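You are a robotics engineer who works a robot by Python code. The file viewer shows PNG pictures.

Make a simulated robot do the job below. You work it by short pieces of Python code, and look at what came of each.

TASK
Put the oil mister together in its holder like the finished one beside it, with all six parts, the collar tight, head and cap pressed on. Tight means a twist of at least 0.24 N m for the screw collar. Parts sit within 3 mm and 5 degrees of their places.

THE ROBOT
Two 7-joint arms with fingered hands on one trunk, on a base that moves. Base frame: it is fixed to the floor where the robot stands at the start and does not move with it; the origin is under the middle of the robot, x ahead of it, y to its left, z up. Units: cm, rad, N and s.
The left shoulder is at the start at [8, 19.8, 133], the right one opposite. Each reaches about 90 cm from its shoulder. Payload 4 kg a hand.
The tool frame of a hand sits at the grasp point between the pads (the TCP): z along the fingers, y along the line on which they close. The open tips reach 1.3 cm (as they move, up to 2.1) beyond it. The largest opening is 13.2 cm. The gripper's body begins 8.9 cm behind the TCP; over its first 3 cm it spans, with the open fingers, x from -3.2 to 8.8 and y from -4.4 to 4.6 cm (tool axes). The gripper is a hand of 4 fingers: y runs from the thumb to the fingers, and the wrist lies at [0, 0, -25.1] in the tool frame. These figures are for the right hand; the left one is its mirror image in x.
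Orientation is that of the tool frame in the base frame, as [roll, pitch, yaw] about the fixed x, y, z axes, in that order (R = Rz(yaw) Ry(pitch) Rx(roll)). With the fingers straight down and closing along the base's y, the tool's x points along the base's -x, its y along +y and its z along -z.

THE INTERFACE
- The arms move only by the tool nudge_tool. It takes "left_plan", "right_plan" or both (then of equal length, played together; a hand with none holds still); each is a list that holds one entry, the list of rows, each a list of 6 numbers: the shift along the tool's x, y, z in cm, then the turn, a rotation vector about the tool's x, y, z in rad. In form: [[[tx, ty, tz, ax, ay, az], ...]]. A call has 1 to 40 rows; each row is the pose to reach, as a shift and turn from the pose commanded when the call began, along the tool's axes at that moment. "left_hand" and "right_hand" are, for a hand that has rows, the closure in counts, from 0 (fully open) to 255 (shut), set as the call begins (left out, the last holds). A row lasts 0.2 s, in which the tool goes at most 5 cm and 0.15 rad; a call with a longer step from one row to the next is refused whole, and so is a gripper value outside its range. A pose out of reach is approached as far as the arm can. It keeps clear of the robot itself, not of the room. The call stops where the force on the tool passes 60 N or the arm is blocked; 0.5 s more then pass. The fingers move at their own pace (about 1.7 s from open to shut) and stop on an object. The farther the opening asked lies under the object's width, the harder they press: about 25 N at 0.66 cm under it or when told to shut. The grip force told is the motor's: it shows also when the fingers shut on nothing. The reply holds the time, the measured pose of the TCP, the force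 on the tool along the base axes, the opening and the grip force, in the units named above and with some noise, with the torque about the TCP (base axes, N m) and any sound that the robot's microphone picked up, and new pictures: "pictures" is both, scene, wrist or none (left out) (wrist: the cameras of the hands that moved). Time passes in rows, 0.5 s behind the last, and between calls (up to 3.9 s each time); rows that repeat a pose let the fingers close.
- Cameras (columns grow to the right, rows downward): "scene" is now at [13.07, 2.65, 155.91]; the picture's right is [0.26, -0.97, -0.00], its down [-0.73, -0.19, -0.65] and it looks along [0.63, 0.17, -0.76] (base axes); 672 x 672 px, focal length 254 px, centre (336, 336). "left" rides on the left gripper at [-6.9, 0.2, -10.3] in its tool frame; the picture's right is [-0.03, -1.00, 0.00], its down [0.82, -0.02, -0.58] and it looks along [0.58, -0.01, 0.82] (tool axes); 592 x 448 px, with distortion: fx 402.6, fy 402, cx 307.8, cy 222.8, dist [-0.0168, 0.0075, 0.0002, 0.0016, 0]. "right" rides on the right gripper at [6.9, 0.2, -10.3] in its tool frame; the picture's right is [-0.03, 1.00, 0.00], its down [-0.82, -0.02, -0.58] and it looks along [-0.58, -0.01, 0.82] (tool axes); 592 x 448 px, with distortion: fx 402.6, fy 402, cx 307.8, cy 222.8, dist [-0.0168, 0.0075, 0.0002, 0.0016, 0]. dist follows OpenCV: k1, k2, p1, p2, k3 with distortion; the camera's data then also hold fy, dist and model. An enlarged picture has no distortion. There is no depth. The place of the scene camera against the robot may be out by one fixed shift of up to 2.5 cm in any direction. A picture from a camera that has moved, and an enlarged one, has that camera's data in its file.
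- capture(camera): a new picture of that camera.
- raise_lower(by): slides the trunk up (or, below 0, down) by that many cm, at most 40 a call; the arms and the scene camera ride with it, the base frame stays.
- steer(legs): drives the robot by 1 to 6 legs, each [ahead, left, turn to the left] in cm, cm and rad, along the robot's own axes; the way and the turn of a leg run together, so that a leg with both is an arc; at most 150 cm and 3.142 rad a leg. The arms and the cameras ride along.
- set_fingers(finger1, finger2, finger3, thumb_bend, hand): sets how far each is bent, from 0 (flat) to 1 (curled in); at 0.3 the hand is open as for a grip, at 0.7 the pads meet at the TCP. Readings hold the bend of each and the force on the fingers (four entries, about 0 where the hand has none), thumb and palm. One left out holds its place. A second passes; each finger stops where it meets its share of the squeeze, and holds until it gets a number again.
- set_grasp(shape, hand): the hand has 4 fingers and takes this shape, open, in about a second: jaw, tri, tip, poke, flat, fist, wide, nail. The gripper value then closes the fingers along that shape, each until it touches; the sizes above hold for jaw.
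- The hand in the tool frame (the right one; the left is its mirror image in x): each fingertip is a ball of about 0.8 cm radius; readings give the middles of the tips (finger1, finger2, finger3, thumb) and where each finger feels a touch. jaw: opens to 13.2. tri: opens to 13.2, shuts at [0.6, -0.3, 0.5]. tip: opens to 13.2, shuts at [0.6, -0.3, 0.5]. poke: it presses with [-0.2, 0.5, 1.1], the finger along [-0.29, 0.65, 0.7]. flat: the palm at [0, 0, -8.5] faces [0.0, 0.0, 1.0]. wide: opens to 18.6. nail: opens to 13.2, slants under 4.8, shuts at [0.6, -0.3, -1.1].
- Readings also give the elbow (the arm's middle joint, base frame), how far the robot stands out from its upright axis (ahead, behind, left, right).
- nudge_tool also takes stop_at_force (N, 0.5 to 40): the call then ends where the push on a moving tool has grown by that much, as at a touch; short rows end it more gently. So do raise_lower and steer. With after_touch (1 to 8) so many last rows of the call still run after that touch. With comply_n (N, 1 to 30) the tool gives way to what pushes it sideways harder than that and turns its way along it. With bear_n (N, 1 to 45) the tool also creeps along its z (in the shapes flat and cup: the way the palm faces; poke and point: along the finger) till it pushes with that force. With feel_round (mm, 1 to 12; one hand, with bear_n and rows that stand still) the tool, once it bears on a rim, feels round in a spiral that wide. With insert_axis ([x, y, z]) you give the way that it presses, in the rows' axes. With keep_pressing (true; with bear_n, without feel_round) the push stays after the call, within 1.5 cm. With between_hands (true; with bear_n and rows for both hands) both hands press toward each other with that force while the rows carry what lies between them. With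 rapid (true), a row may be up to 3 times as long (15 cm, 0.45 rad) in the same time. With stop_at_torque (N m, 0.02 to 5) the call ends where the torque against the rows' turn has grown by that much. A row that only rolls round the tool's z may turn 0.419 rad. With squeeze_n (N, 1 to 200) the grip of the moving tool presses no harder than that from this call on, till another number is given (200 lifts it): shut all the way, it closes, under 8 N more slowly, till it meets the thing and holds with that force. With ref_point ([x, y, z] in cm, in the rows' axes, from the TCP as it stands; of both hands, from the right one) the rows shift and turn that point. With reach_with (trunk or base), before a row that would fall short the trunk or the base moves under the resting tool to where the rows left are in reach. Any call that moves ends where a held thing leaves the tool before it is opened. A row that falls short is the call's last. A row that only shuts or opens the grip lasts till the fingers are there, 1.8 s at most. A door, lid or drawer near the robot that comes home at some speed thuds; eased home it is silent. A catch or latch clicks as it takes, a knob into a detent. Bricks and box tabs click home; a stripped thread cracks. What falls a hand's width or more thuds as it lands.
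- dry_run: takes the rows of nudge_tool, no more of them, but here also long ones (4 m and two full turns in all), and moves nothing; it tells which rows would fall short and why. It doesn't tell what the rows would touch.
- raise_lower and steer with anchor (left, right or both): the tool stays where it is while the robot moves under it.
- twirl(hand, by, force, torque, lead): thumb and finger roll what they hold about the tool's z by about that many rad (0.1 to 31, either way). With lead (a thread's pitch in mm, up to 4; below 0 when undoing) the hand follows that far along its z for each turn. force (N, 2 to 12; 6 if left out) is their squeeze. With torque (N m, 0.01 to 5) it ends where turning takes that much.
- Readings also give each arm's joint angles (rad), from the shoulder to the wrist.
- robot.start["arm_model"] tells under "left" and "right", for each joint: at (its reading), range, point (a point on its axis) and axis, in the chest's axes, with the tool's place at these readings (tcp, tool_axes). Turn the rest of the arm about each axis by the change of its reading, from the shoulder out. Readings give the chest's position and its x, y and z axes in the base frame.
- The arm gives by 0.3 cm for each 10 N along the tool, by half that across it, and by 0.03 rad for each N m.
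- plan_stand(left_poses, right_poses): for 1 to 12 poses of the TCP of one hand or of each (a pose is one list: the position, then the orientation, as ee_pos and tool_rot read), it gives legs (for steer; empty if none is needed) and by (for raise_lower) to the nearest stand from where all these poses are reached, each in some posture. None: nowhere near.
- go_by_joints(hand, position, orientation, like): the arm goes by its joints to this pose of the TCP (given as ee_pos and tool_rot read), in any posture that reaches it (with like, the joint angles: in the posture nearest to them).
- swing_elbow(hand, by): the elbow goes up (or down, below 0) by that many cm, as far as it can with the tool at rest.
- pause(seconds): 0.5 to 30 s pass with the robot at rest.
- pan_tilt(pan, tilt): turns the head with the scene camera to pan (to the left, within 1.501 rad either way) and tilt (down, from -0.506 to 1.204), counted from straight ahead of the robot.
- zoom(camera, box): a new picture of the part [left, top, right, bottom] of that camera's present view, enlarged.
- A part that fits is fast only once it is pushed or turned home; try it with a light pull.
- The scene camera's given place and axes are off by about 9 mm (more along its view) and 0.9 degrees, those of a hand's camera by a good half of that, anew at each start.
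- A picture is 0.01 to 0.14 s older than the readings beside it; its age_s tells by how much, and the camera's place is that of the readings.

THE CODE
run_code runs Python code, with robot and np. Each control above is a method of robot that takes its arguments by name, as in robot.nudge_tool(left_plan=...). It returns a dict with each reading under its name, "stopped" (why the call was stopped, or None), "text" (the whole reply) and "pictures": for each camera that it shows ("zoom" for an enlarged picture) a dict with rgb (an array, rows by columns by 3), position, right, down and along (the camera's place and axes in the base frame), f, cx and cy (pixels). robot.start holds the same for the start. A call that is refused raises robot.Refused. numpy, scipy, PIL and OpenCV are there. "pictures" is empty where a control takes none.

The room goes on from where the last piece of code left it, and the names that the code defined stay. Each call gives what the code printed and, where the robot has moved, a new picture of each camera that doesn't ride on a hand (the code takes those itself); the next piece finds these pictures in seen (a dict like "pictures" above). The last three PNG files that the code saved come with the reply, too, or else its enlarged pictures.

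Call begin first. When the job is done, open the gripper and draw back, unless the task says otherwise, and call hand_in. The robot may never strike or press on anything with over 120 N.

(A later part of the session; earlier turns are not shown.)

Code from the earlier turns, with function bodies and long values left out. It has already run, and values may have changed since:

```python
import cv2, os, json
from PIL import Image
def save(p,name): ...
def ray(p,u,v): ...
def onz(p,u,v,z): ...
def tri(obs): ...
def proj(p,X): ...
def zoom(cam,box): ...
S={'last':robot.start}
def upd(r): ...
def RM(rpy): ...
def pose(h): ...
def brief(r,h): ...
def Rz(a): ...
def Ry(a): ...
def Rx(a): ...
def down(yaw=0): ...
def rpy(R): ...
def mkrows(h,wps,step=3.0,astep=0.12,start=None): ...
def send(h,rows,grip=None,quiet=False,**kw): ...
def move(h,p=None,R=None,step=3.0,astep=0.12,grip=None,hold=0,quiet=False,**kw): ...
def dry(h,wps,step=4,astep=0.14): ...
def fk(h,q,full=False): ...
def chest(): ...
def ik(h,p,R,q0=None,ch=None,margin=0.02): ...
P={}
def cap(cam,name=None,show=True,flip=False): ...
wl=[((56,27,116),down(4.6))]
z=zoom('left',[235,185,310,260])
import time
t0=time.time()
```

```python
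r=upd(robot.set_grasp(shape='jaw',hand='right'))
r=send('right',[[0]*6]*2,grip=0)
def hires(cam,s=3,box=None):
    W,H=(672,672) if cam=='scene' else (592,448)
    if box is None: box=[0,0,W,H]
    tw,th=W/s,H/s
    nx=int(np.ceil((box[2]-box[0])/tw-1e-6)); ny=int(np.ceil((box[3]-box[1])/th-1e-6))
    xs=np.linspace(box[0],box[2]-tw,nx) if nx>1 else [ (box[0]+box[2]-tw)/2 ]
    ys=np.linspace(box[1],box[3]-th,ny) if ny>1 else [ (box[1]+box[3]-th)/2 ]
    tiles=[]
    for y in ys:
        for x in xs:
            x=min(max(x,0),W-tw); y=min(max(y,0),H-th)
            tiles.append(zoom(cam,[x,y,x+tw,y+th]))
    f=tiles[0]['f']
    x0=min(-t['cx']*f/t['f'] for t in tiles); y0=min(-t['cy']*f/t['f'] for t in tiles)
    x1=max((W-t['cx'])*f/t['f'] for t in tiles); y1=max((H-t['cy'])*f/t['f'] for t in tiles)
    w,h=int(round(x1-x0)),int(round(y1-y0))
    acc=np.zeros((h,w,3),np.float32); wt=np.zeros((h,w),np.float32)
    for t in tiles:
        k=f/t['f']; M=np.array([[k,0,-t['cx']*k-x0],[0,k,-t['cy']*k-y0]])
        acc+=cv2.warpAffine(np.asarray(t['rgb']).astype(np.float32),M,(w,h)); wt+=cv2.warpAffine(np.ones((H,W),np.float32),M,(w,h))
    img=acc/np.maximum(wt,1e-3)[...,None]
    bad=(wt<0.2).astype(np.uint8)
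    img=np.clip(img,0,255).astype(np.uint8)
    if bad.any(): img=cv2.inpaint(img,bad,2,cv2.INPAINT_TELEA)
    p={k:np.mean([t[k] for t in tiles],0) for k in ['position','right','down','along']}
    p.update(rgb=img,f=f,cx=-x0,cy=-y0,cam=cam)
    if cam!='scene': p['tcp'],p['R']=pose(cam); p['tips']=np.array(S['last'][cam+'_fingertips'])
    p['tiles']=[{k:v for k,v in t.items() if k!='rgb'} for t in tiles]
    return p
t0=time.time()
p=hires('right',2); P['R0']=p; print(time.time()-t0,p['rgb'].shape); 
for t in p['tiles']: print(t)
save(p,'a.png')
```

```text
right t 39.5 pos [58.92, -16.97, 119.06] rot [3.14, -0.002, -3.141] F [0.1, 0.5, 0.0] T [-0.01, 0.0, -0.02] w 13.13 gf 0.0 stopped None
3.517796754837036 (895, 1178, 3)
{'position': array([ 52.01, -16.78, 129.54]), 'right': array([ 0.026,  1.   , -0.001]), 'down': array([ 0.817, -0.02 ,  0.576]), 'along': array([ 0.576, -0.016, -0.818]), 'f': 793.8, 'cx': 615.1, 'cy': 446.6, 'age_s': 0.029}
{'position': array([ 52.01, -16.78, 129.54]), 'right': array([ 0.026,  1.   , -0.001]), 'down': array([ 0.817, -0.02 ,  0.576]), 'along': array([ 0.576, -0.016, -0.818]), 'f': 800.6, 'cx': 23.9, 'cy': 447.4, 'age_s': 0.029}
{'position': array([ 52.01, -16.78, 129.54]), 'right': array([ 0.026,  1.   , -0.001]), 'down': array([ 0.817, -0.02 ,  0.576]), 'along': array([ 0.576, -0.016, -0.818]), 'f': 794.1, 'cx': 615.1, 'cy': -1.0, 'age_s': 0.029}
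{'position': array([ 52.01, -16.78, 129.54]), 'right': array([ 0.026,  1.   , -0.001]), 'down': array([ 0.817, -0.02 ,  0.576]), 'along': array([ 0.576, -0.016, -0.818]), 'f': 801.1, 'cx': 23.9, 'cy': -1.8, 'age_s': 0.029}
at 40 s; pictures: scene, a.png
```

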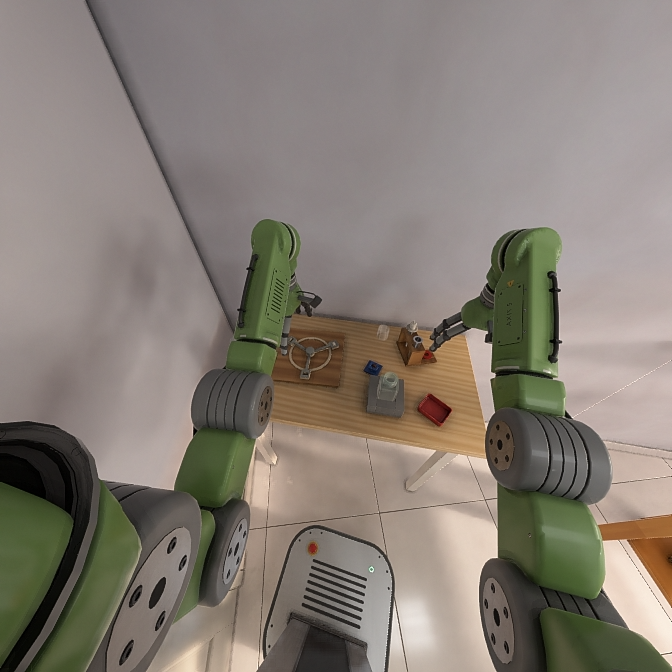

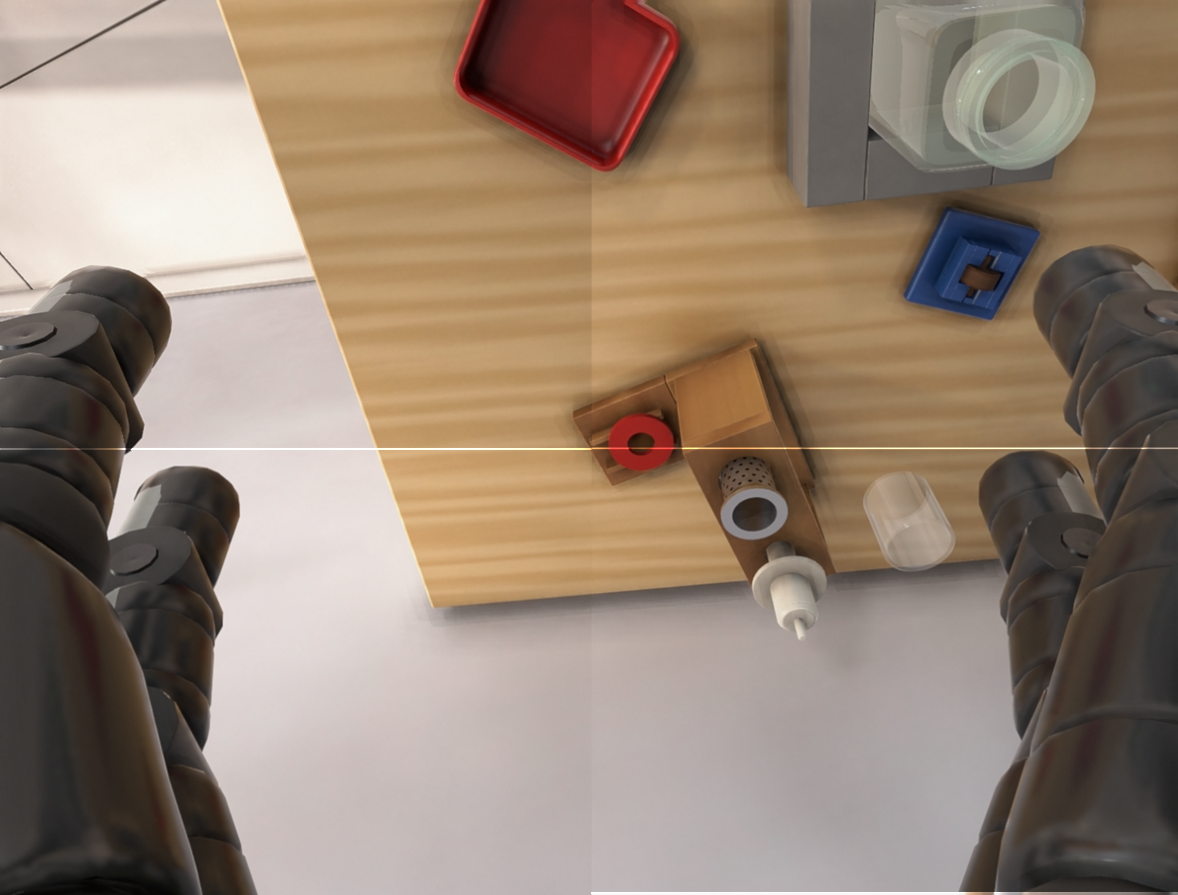

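```python
def hires2(cam,s=2.0):
    W,H=592,448
    return hires(cam,s)
def goto(h,p,R,via=(),step=3.5,astep=0.14,quiet=False,**kw):
    wps=list(via)+[(p,R)]
    t=dry(h,wps)
    if not t.startswith('every row'):
        print('NOT IN REACH',p,t[:300]); return None
    rows=mkrows(h,wps,step,astep)
    if len(rows)>40:
        for w in wps: r=move(h,w[0],w[1],step,astep,quiet=quiet,**kw)
        return r
    return send(h,rows,quiet=quiet,**kw)
def getyaw(h):
    p,R=pose(h); a=np.arctan2(-R[1,0],-R[0,0])
    q=S['last'][h+'_joint angles']
    est=(q[6]+2.94) if h=='left' else (0.41-q[6])
    return a+2*np.pi*np.round((est-a)/(2*np.pi))
def goyaw(h,p,yaw,**kw):
    p0,R0=pose(h); y0=getyaw(h); n=int(abs(yaw-y0)//1.4)
    via=[(p0+(np.array(p)-p0)*(i+1)/(n+1),down(y0+(yaw-y0)*(i+1)/(n+1))) for i in range(n)]
    return goto(h,p,down(yaw),via=via,**kw)
LV=[]
LV.append(hires('left',1.9))
for p,y in [((64,34,116),5.5),((56,34,116),3.9),((55,38,118),2.6),((61,42,118),1.0),((64,38,116),0.25)]:
    r=goyaw('left',p,y)
    if r is None: continue
    upd(robot.pause(seconds=0.5))
    LV.append(hires('left',1.9))
print(len(LV))
def sheet(ps,name,w=592,cols=2):
    ims=[cv2.resize(np.asarray(p['rgb']),(w,int(w*448/592)),interpolation=cv2.INTER_AREA) for p in ps]
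    while len(ims)%cols: ims.append(np.zeros_like(ims[0]))
    Image.fromarray(np.vstack([np.hstack(ims[i:i+cols]) for i in range(0,len(ims),cols)])).save(name)
sheet(LV,'a.png')
```

```text
left t 41.4 pos [64.04, 34.11, 115.94] rot [-3.14, -0.003, 2.362] F [0.3, 0.5, -0.1] T [-0.04, 0.02, 0.03] w 13.21 gf 0.2 stopped None
left t 44.7 pos [56.03, 34.08, 116.09] rot [3.138, -0.003, 0.756] F [-0.6, -0.8, 0.2] T [0.01, 0.0, 0.02] w 13.21 gf 0.1 stopped None
left t 47.6 pos [54.89, 38.01, 118.13] rot [3.141, 0.007, -0.548] F [-0.7, 0.0, -0.5] T [0.0, -0.02, 0.02] w 13.21 gf 0.0 stopped None
left t 51.0 pos [61.19, 42.0, 117.92] rot [-3.134, -0.001, -2.143] F [0.4, 0.3, 0.3] T [0.0, -0.01, 0.01] w 13.21 gf 0.0 stopped None
left t 53.0 pos [63.92, 37.84, 116.2] rot [3.139, -0.005, -2.893] F [-0.1, 0.3, 0.1] T [-0.01, 0.01, -0.02] w 13.21 gf 0.1 stopped None
6
at 54 s; pictures: scene, a.png
```

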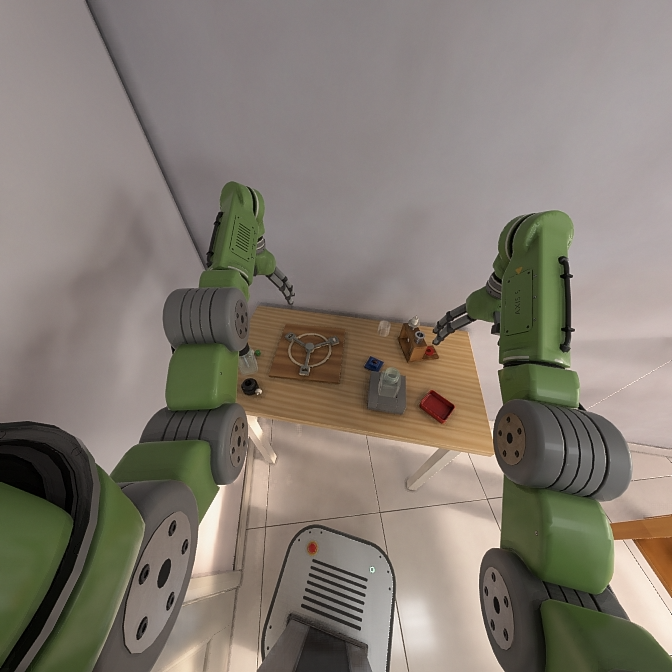

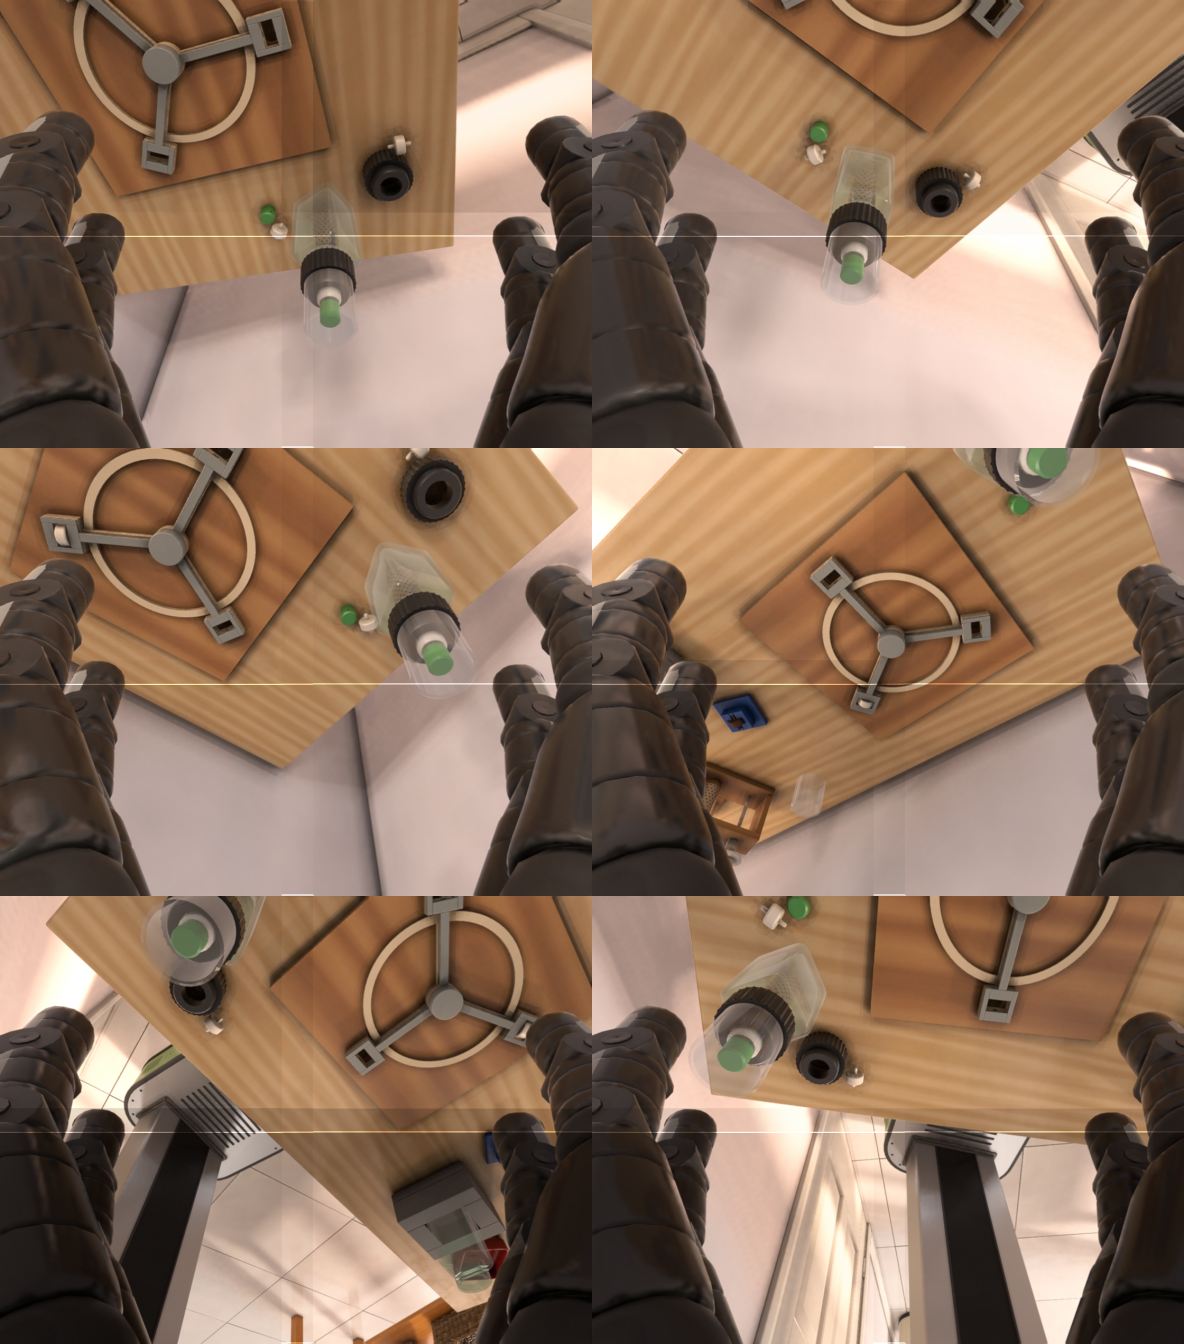

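```python
def hires(cam,s=1.9,box=None):
    W,H=(672,672) if cam=='scene' else (592,448)
    if box is None: box=[0,0,W,H]
    tw,th=W/s,H/s
    nx=int(np.ceil((box[2]-box[0])/tw/0.97-1e-6)); ny=int(np.ceil((box[3]-box[1])/th/0.97-1e-6))
    xs=np.linspace(box[0],box[2]-tw,nx) if nx>1 else [ (box[0]+box[2]-tw)/2 ]
    ys=np.linspace(box[1],box[3]-th,ny) if ny>1 else [ (box[1]+box[3]-th)/2 ]
    tiles=[]
    for y in ys:
        for x in xs:
            x=min(max(x,0),W-tw); y=min(max(y,0),H-th)
            tiles.append(zoom(cam,[x,y,x+tw,y+th]))
    f=tiles[0]['f']; H,W=tiles[0]['rgb'].shape[:2]
    x0=min(-t['cx']*f/t['f'] for t in tiles); y0=min(-t['cy']*f/t['f'] for t in tiles)
    x1=max((W-t['cx'])*f/t['f'] for t in tiles); y1=max((H-t['cy'])*f/t['f'] for t in tiles)
    w,h=int(round(x1-x0)),int(round(y1-y0))
    acc=np.zeros((h,w,3),np.float32); wt=np.zeros((h,w),np.float32)
    for t in tiles:
        H,W=t['rgb'].shape[:2]
        wy=np.minimum(np.minimum(np.arange(H)+1,H-np.arange(H)),20); wx=np.minimum(np.minimum(np.arange(W)+1,W-np.arange(W)),20)
        ww=(wy[:,None]*wx[None]).astype(np.float32)
        k=f/t['f']; M=np.array([[k,0,-t['cx']*k-x0],[0,k,-t['cy']*k-y0]])
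        acc+=cv2.warpAffine(np.asarray(t['rgb']).astype(np.float32)*ww[...,None],M,(w,h)); wt+=cv2.warpAffine(ww,M,(w,h))
    img=np.clip(acc/np.maximum(wt,1e-3)[...,None],0,255).astype(np.uint8)
    p={k:np.mean([t[k] for t in tiles],0) for k in ['position','right','down','along']}
    p.update(rgb=img,f=f,cx=-x0,cy=-y0,cam=cam)
    if cam!='scene': p['tcp'],p['R']=pose(cam); p['tips']=np.array(S['last'][cam+'_fingertips']); p['q']=np.array(S['last'][cam+'_joint angles'])
    return p
print(S['last']['chest position'], zoom('right',[0,0,300,227])['rgb'].shape)
RV=[]
upd(robot.pause(seconds=0.5)); RV.append(hires('right'))
for p,y in [((60,-16,114),1.2),((66,-13,113),2.2),((67,-5,113),3.1),((64,2,113),-1.5),((56,2,113),-0.7),((52,-4,113),0)]:
    r=goyaw('right',p,y)
    if r is None: continue
    upd(robot.pause(seconds=0.5))
    RV.append(hires('right'))
print(S['last']['chest position'])
sheet(RV,'a.png')
```

```text
[0.5, 0.04, 140.79] (450, 592, 3)
right t 56.3 pos [59.85, -16.2, 113.92] rot [-3.133, -0.001, -1.938] F [0.4, 0.1, -0.2] T [0.01, -0.01, 0.01] w 13.13 gf 0.0 stopped None
right t 59.5 pos [66.07, -13.0, 113.07] rot [3.138, 0.004, -0.943] F [0.5, -0.8, 0.4] T [0.01, 0.01, 0.04] w 13.13 gf 0.0 stopped None
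right t 61.9 pos [66.97, -4.84, 112.97] rot [3.138, 0.0, -0.044] F [-1.4, 0.1, 0.3] T [0.0, 0.0, -0.01] w 13.13 gf 0.1 stopped None
NOT IN REACH (64, 2, 113) right hand would fall short: row 3, 4 (row 3: joint 4, 7 at its end (1 is at the shoulder); short by 0.6 cm and 1.763 rad; another posture of the arm reaches the last pose; with reach_with the robot looks for a place from which the rows are in reach)
right fingertips at the last pose, as now bent (b
NOT IN REACH (56, 2, 113) right hand would fall short: row 3 (row 3: joint 4, 7 at its end (1 is at the shoulder); short by 1.2 cm and 1.466 rad; another posture of the arm reaches the last pose; with reach_with the robot looks for a place from which the rows are in reach)
right fingertips at the last pose, as now bent (base
right t 67.7 pos [52.15, -4.08, 112.86] rot [-3.141, 0.005, 3.141] F [0.8, 0.0, 0.7] T [-0.02, 0.03, -0.02] w 13.13 gf 0.1 stopped None
[0.33, 0.0, 142.45]
at 68 s; pictures: scene, a.png
```

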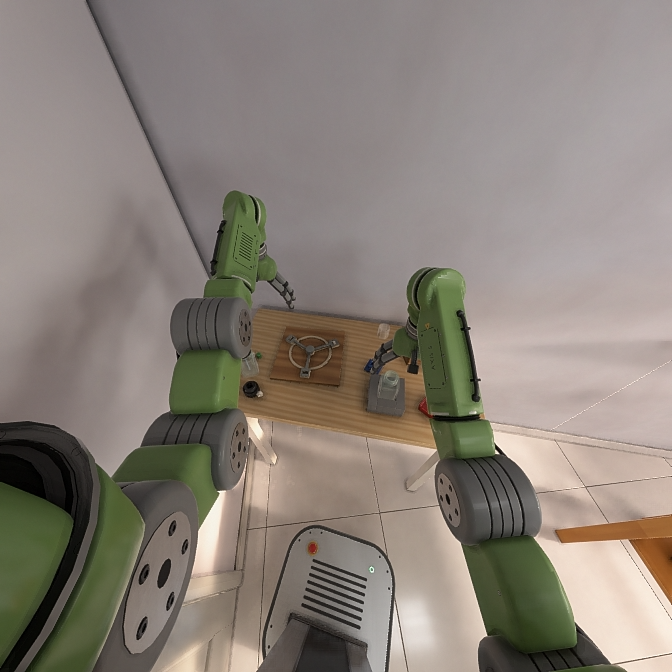

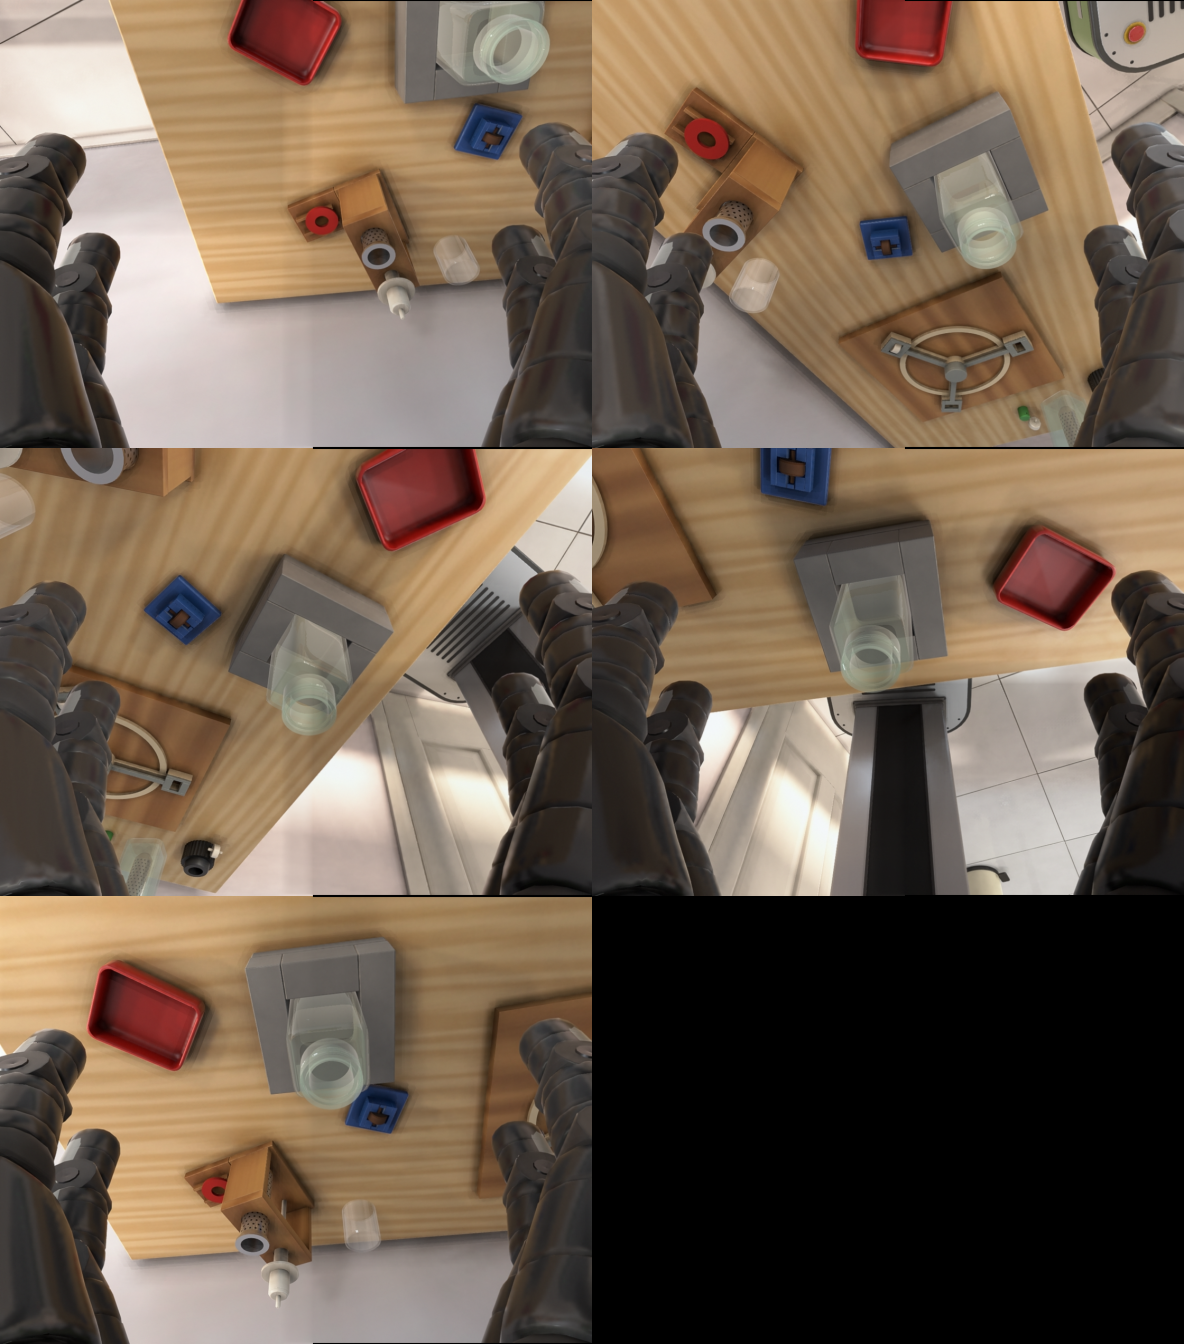

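```python
for p,y in [((57,2,113),-0.7),((64,2,113),-1.5)]:
    r=goyaw('right',p,y)
    if r is None: continue
    upd(robot.pause(seconds=0.5))
    RV.append(hires('right'))
save(RV[4],'a.png'); save(RV[5],'b.png'); save(RV[6],'c.png')
```

```text
right t 69.9 pos [56.86, 2.11, 113.13] rot [-3.138, 0.003, 2.445] F [-0.3, -0.8, -0.3] T [0.03, -0.03, -0.02] w 13.13 gf 0.0 stopped None
right t 72.6 pos [64.2, 2.08, 112.92] rot [3.139, -0.007, 1.641] F [0.5, -0.1, 0.0] T [0.0, -0.01, 0.0] w 13.13 gf 0.2 stopped None
at 73 s; pictures: scene, a.png, b.png, c.png
```

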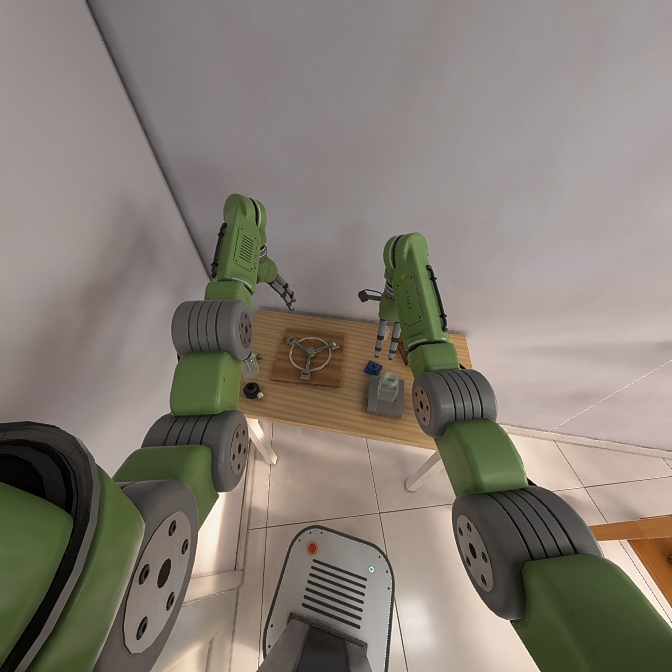

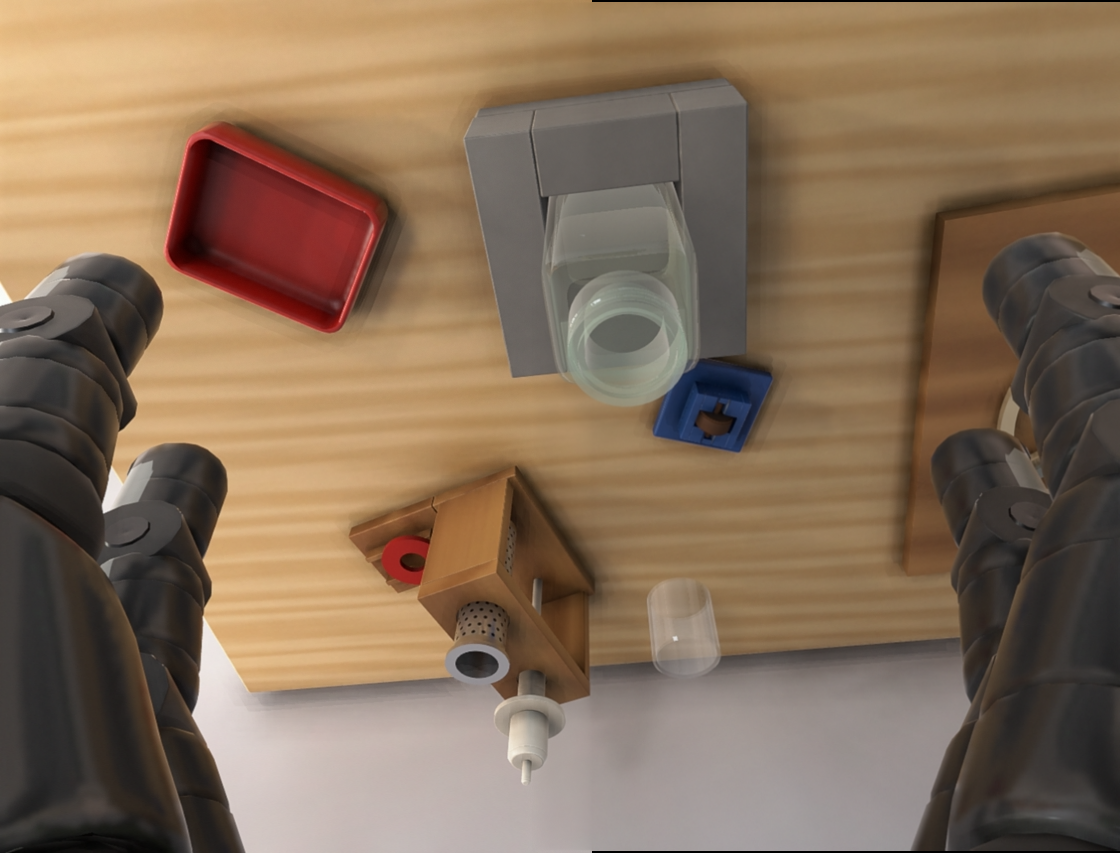

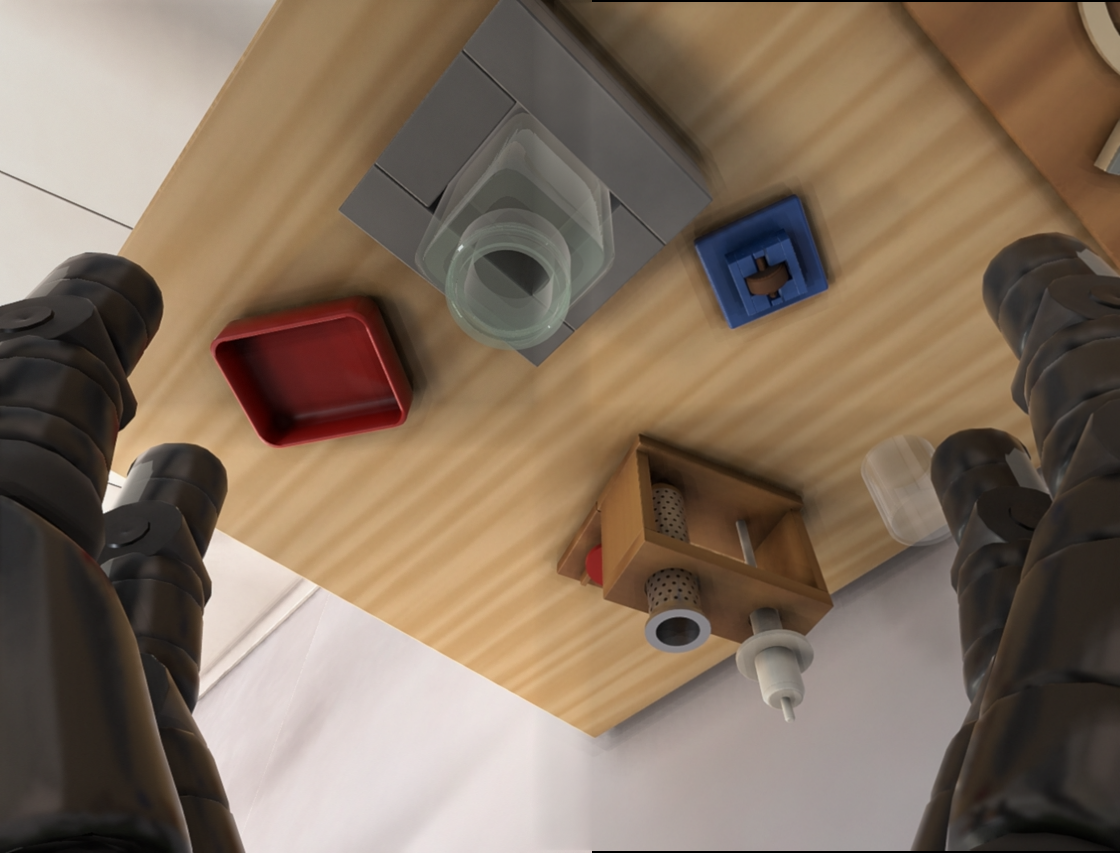

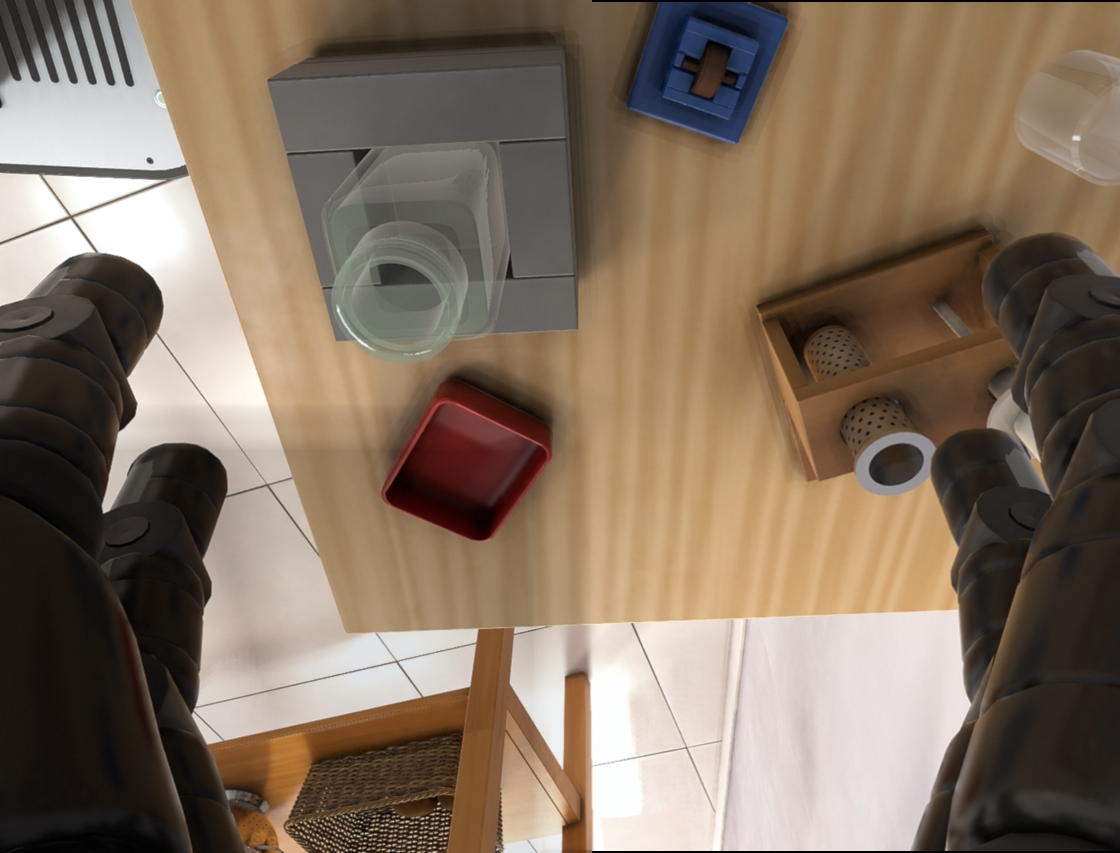

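```python
save(RV[1],'a.png'); save(RV[2],'b.png'); save(RV[3],'c.png')
```

```text
at 73 s; pictures: a.png, b.png, c.png
```

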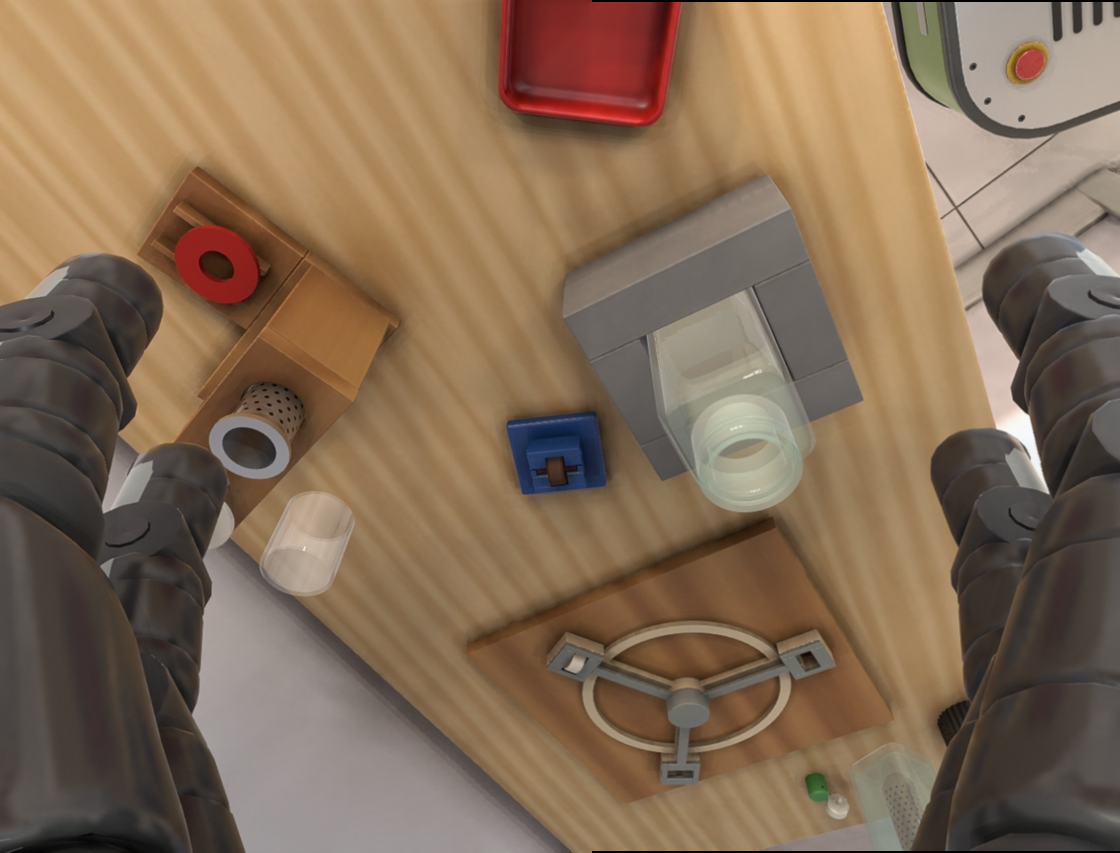

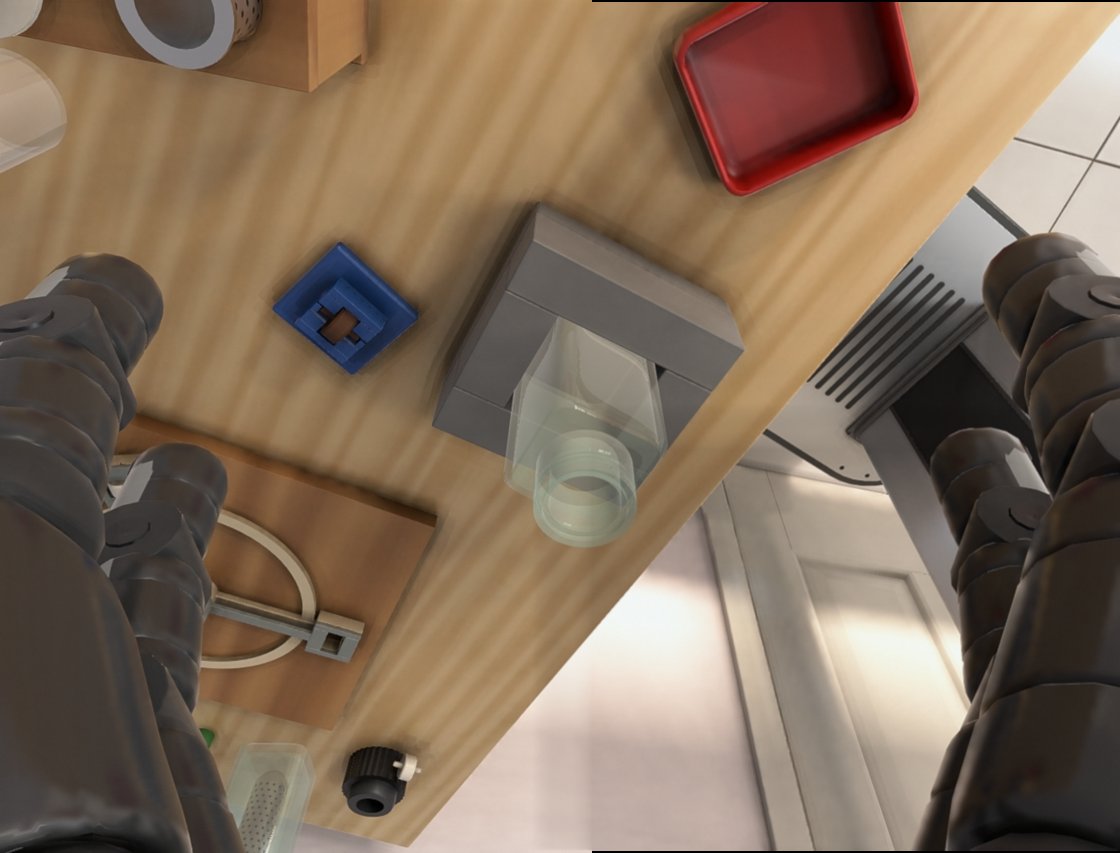

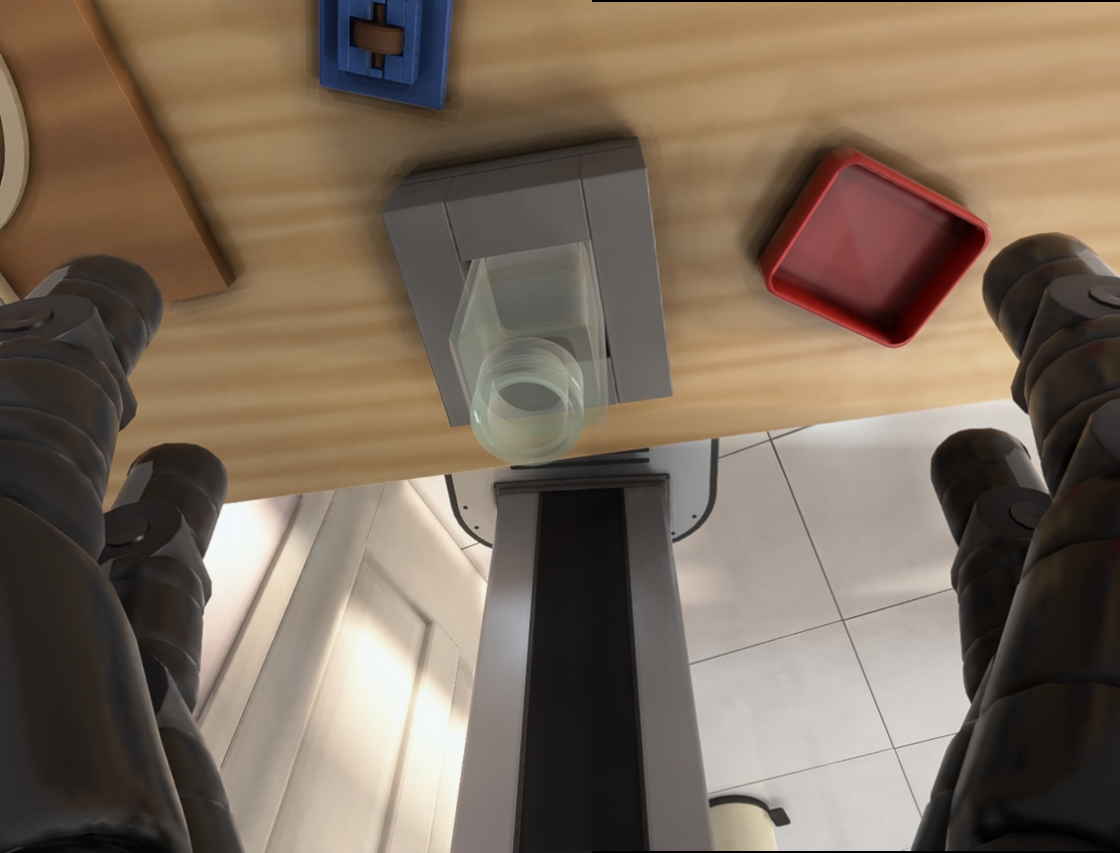

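```python
save(RV[0],'d.png'); save(LV[0],'e.png'); save(LV[1],'f.png')
```

```text
at 73 s; pictures: d.png, e.png, f.png
```

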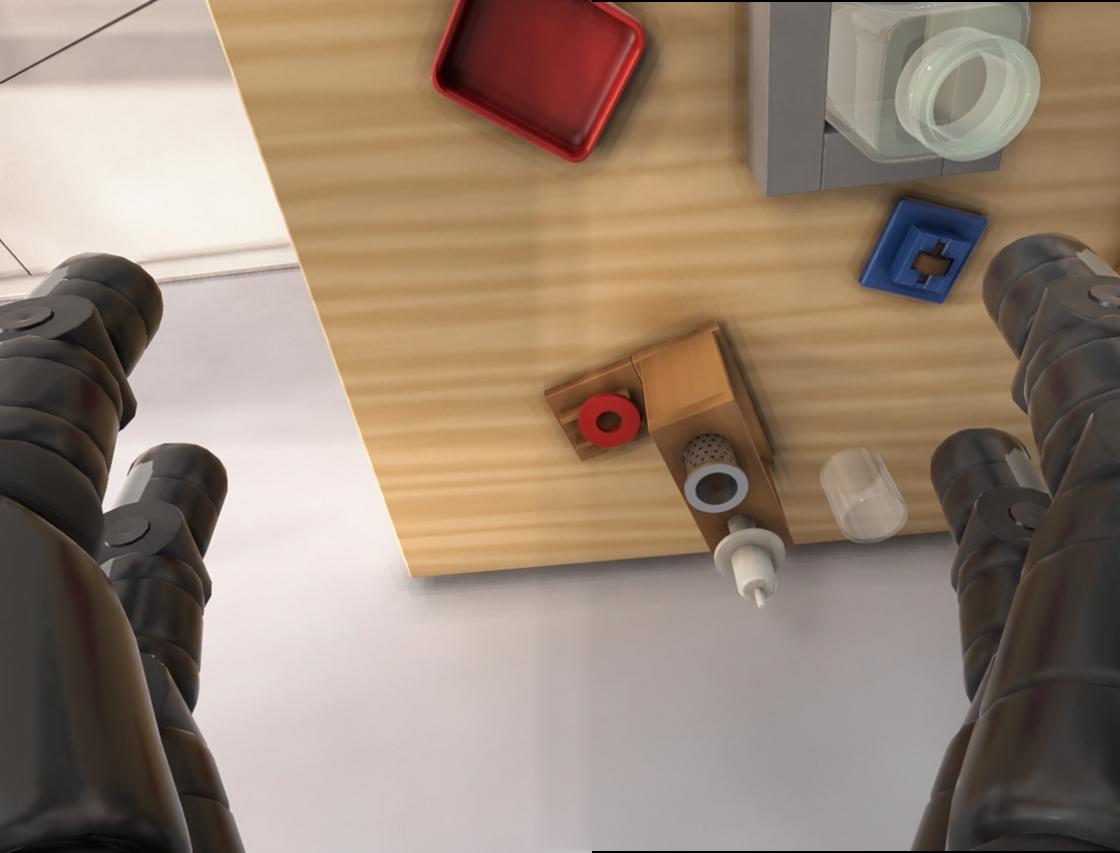

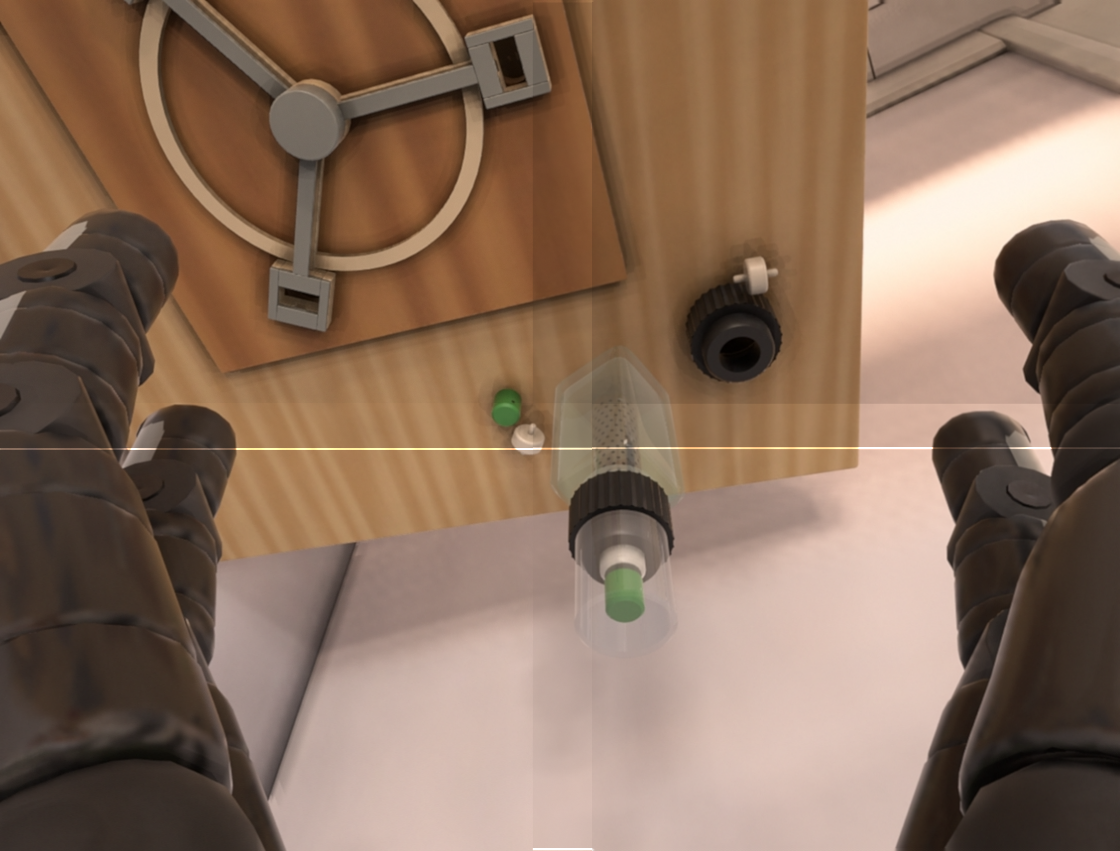

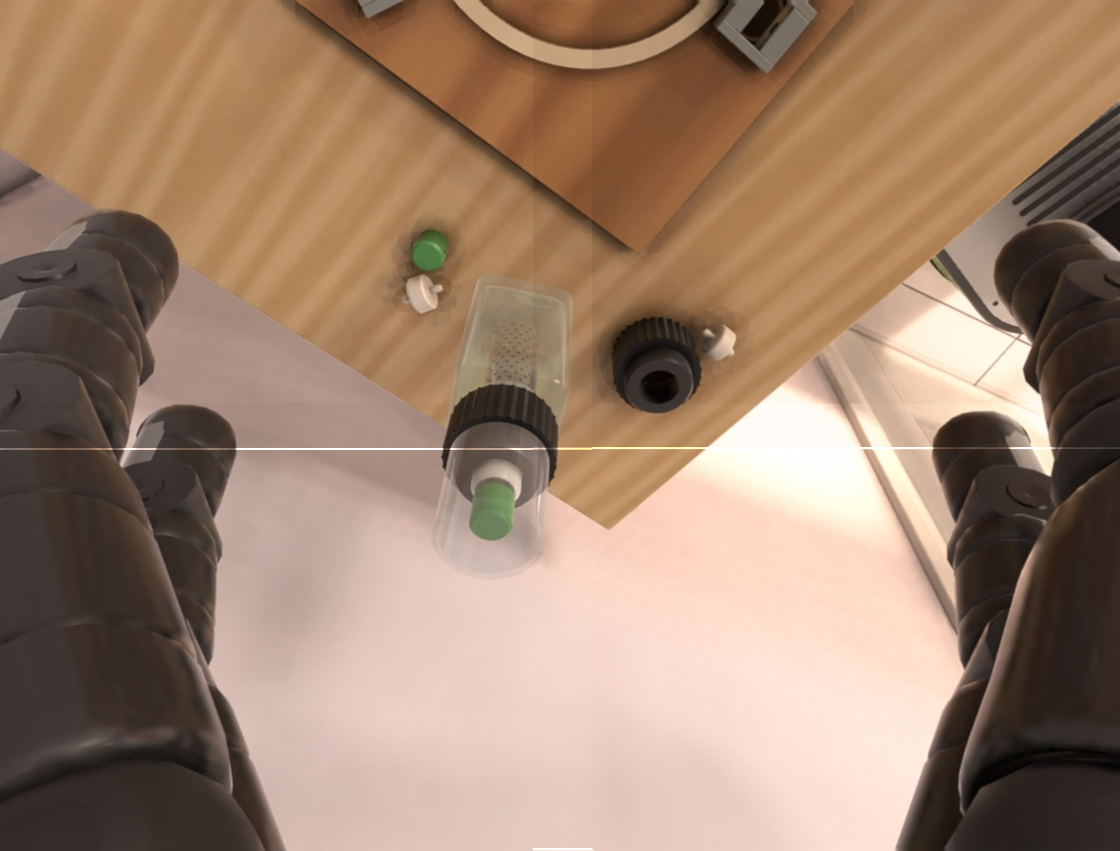

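```python
save(LV[2],'g.png'); save(LV[3],'h.png'); save(LV[4],'i.png')
```

```text
at 73 s; pictures: g.png, h.png, i.png
```

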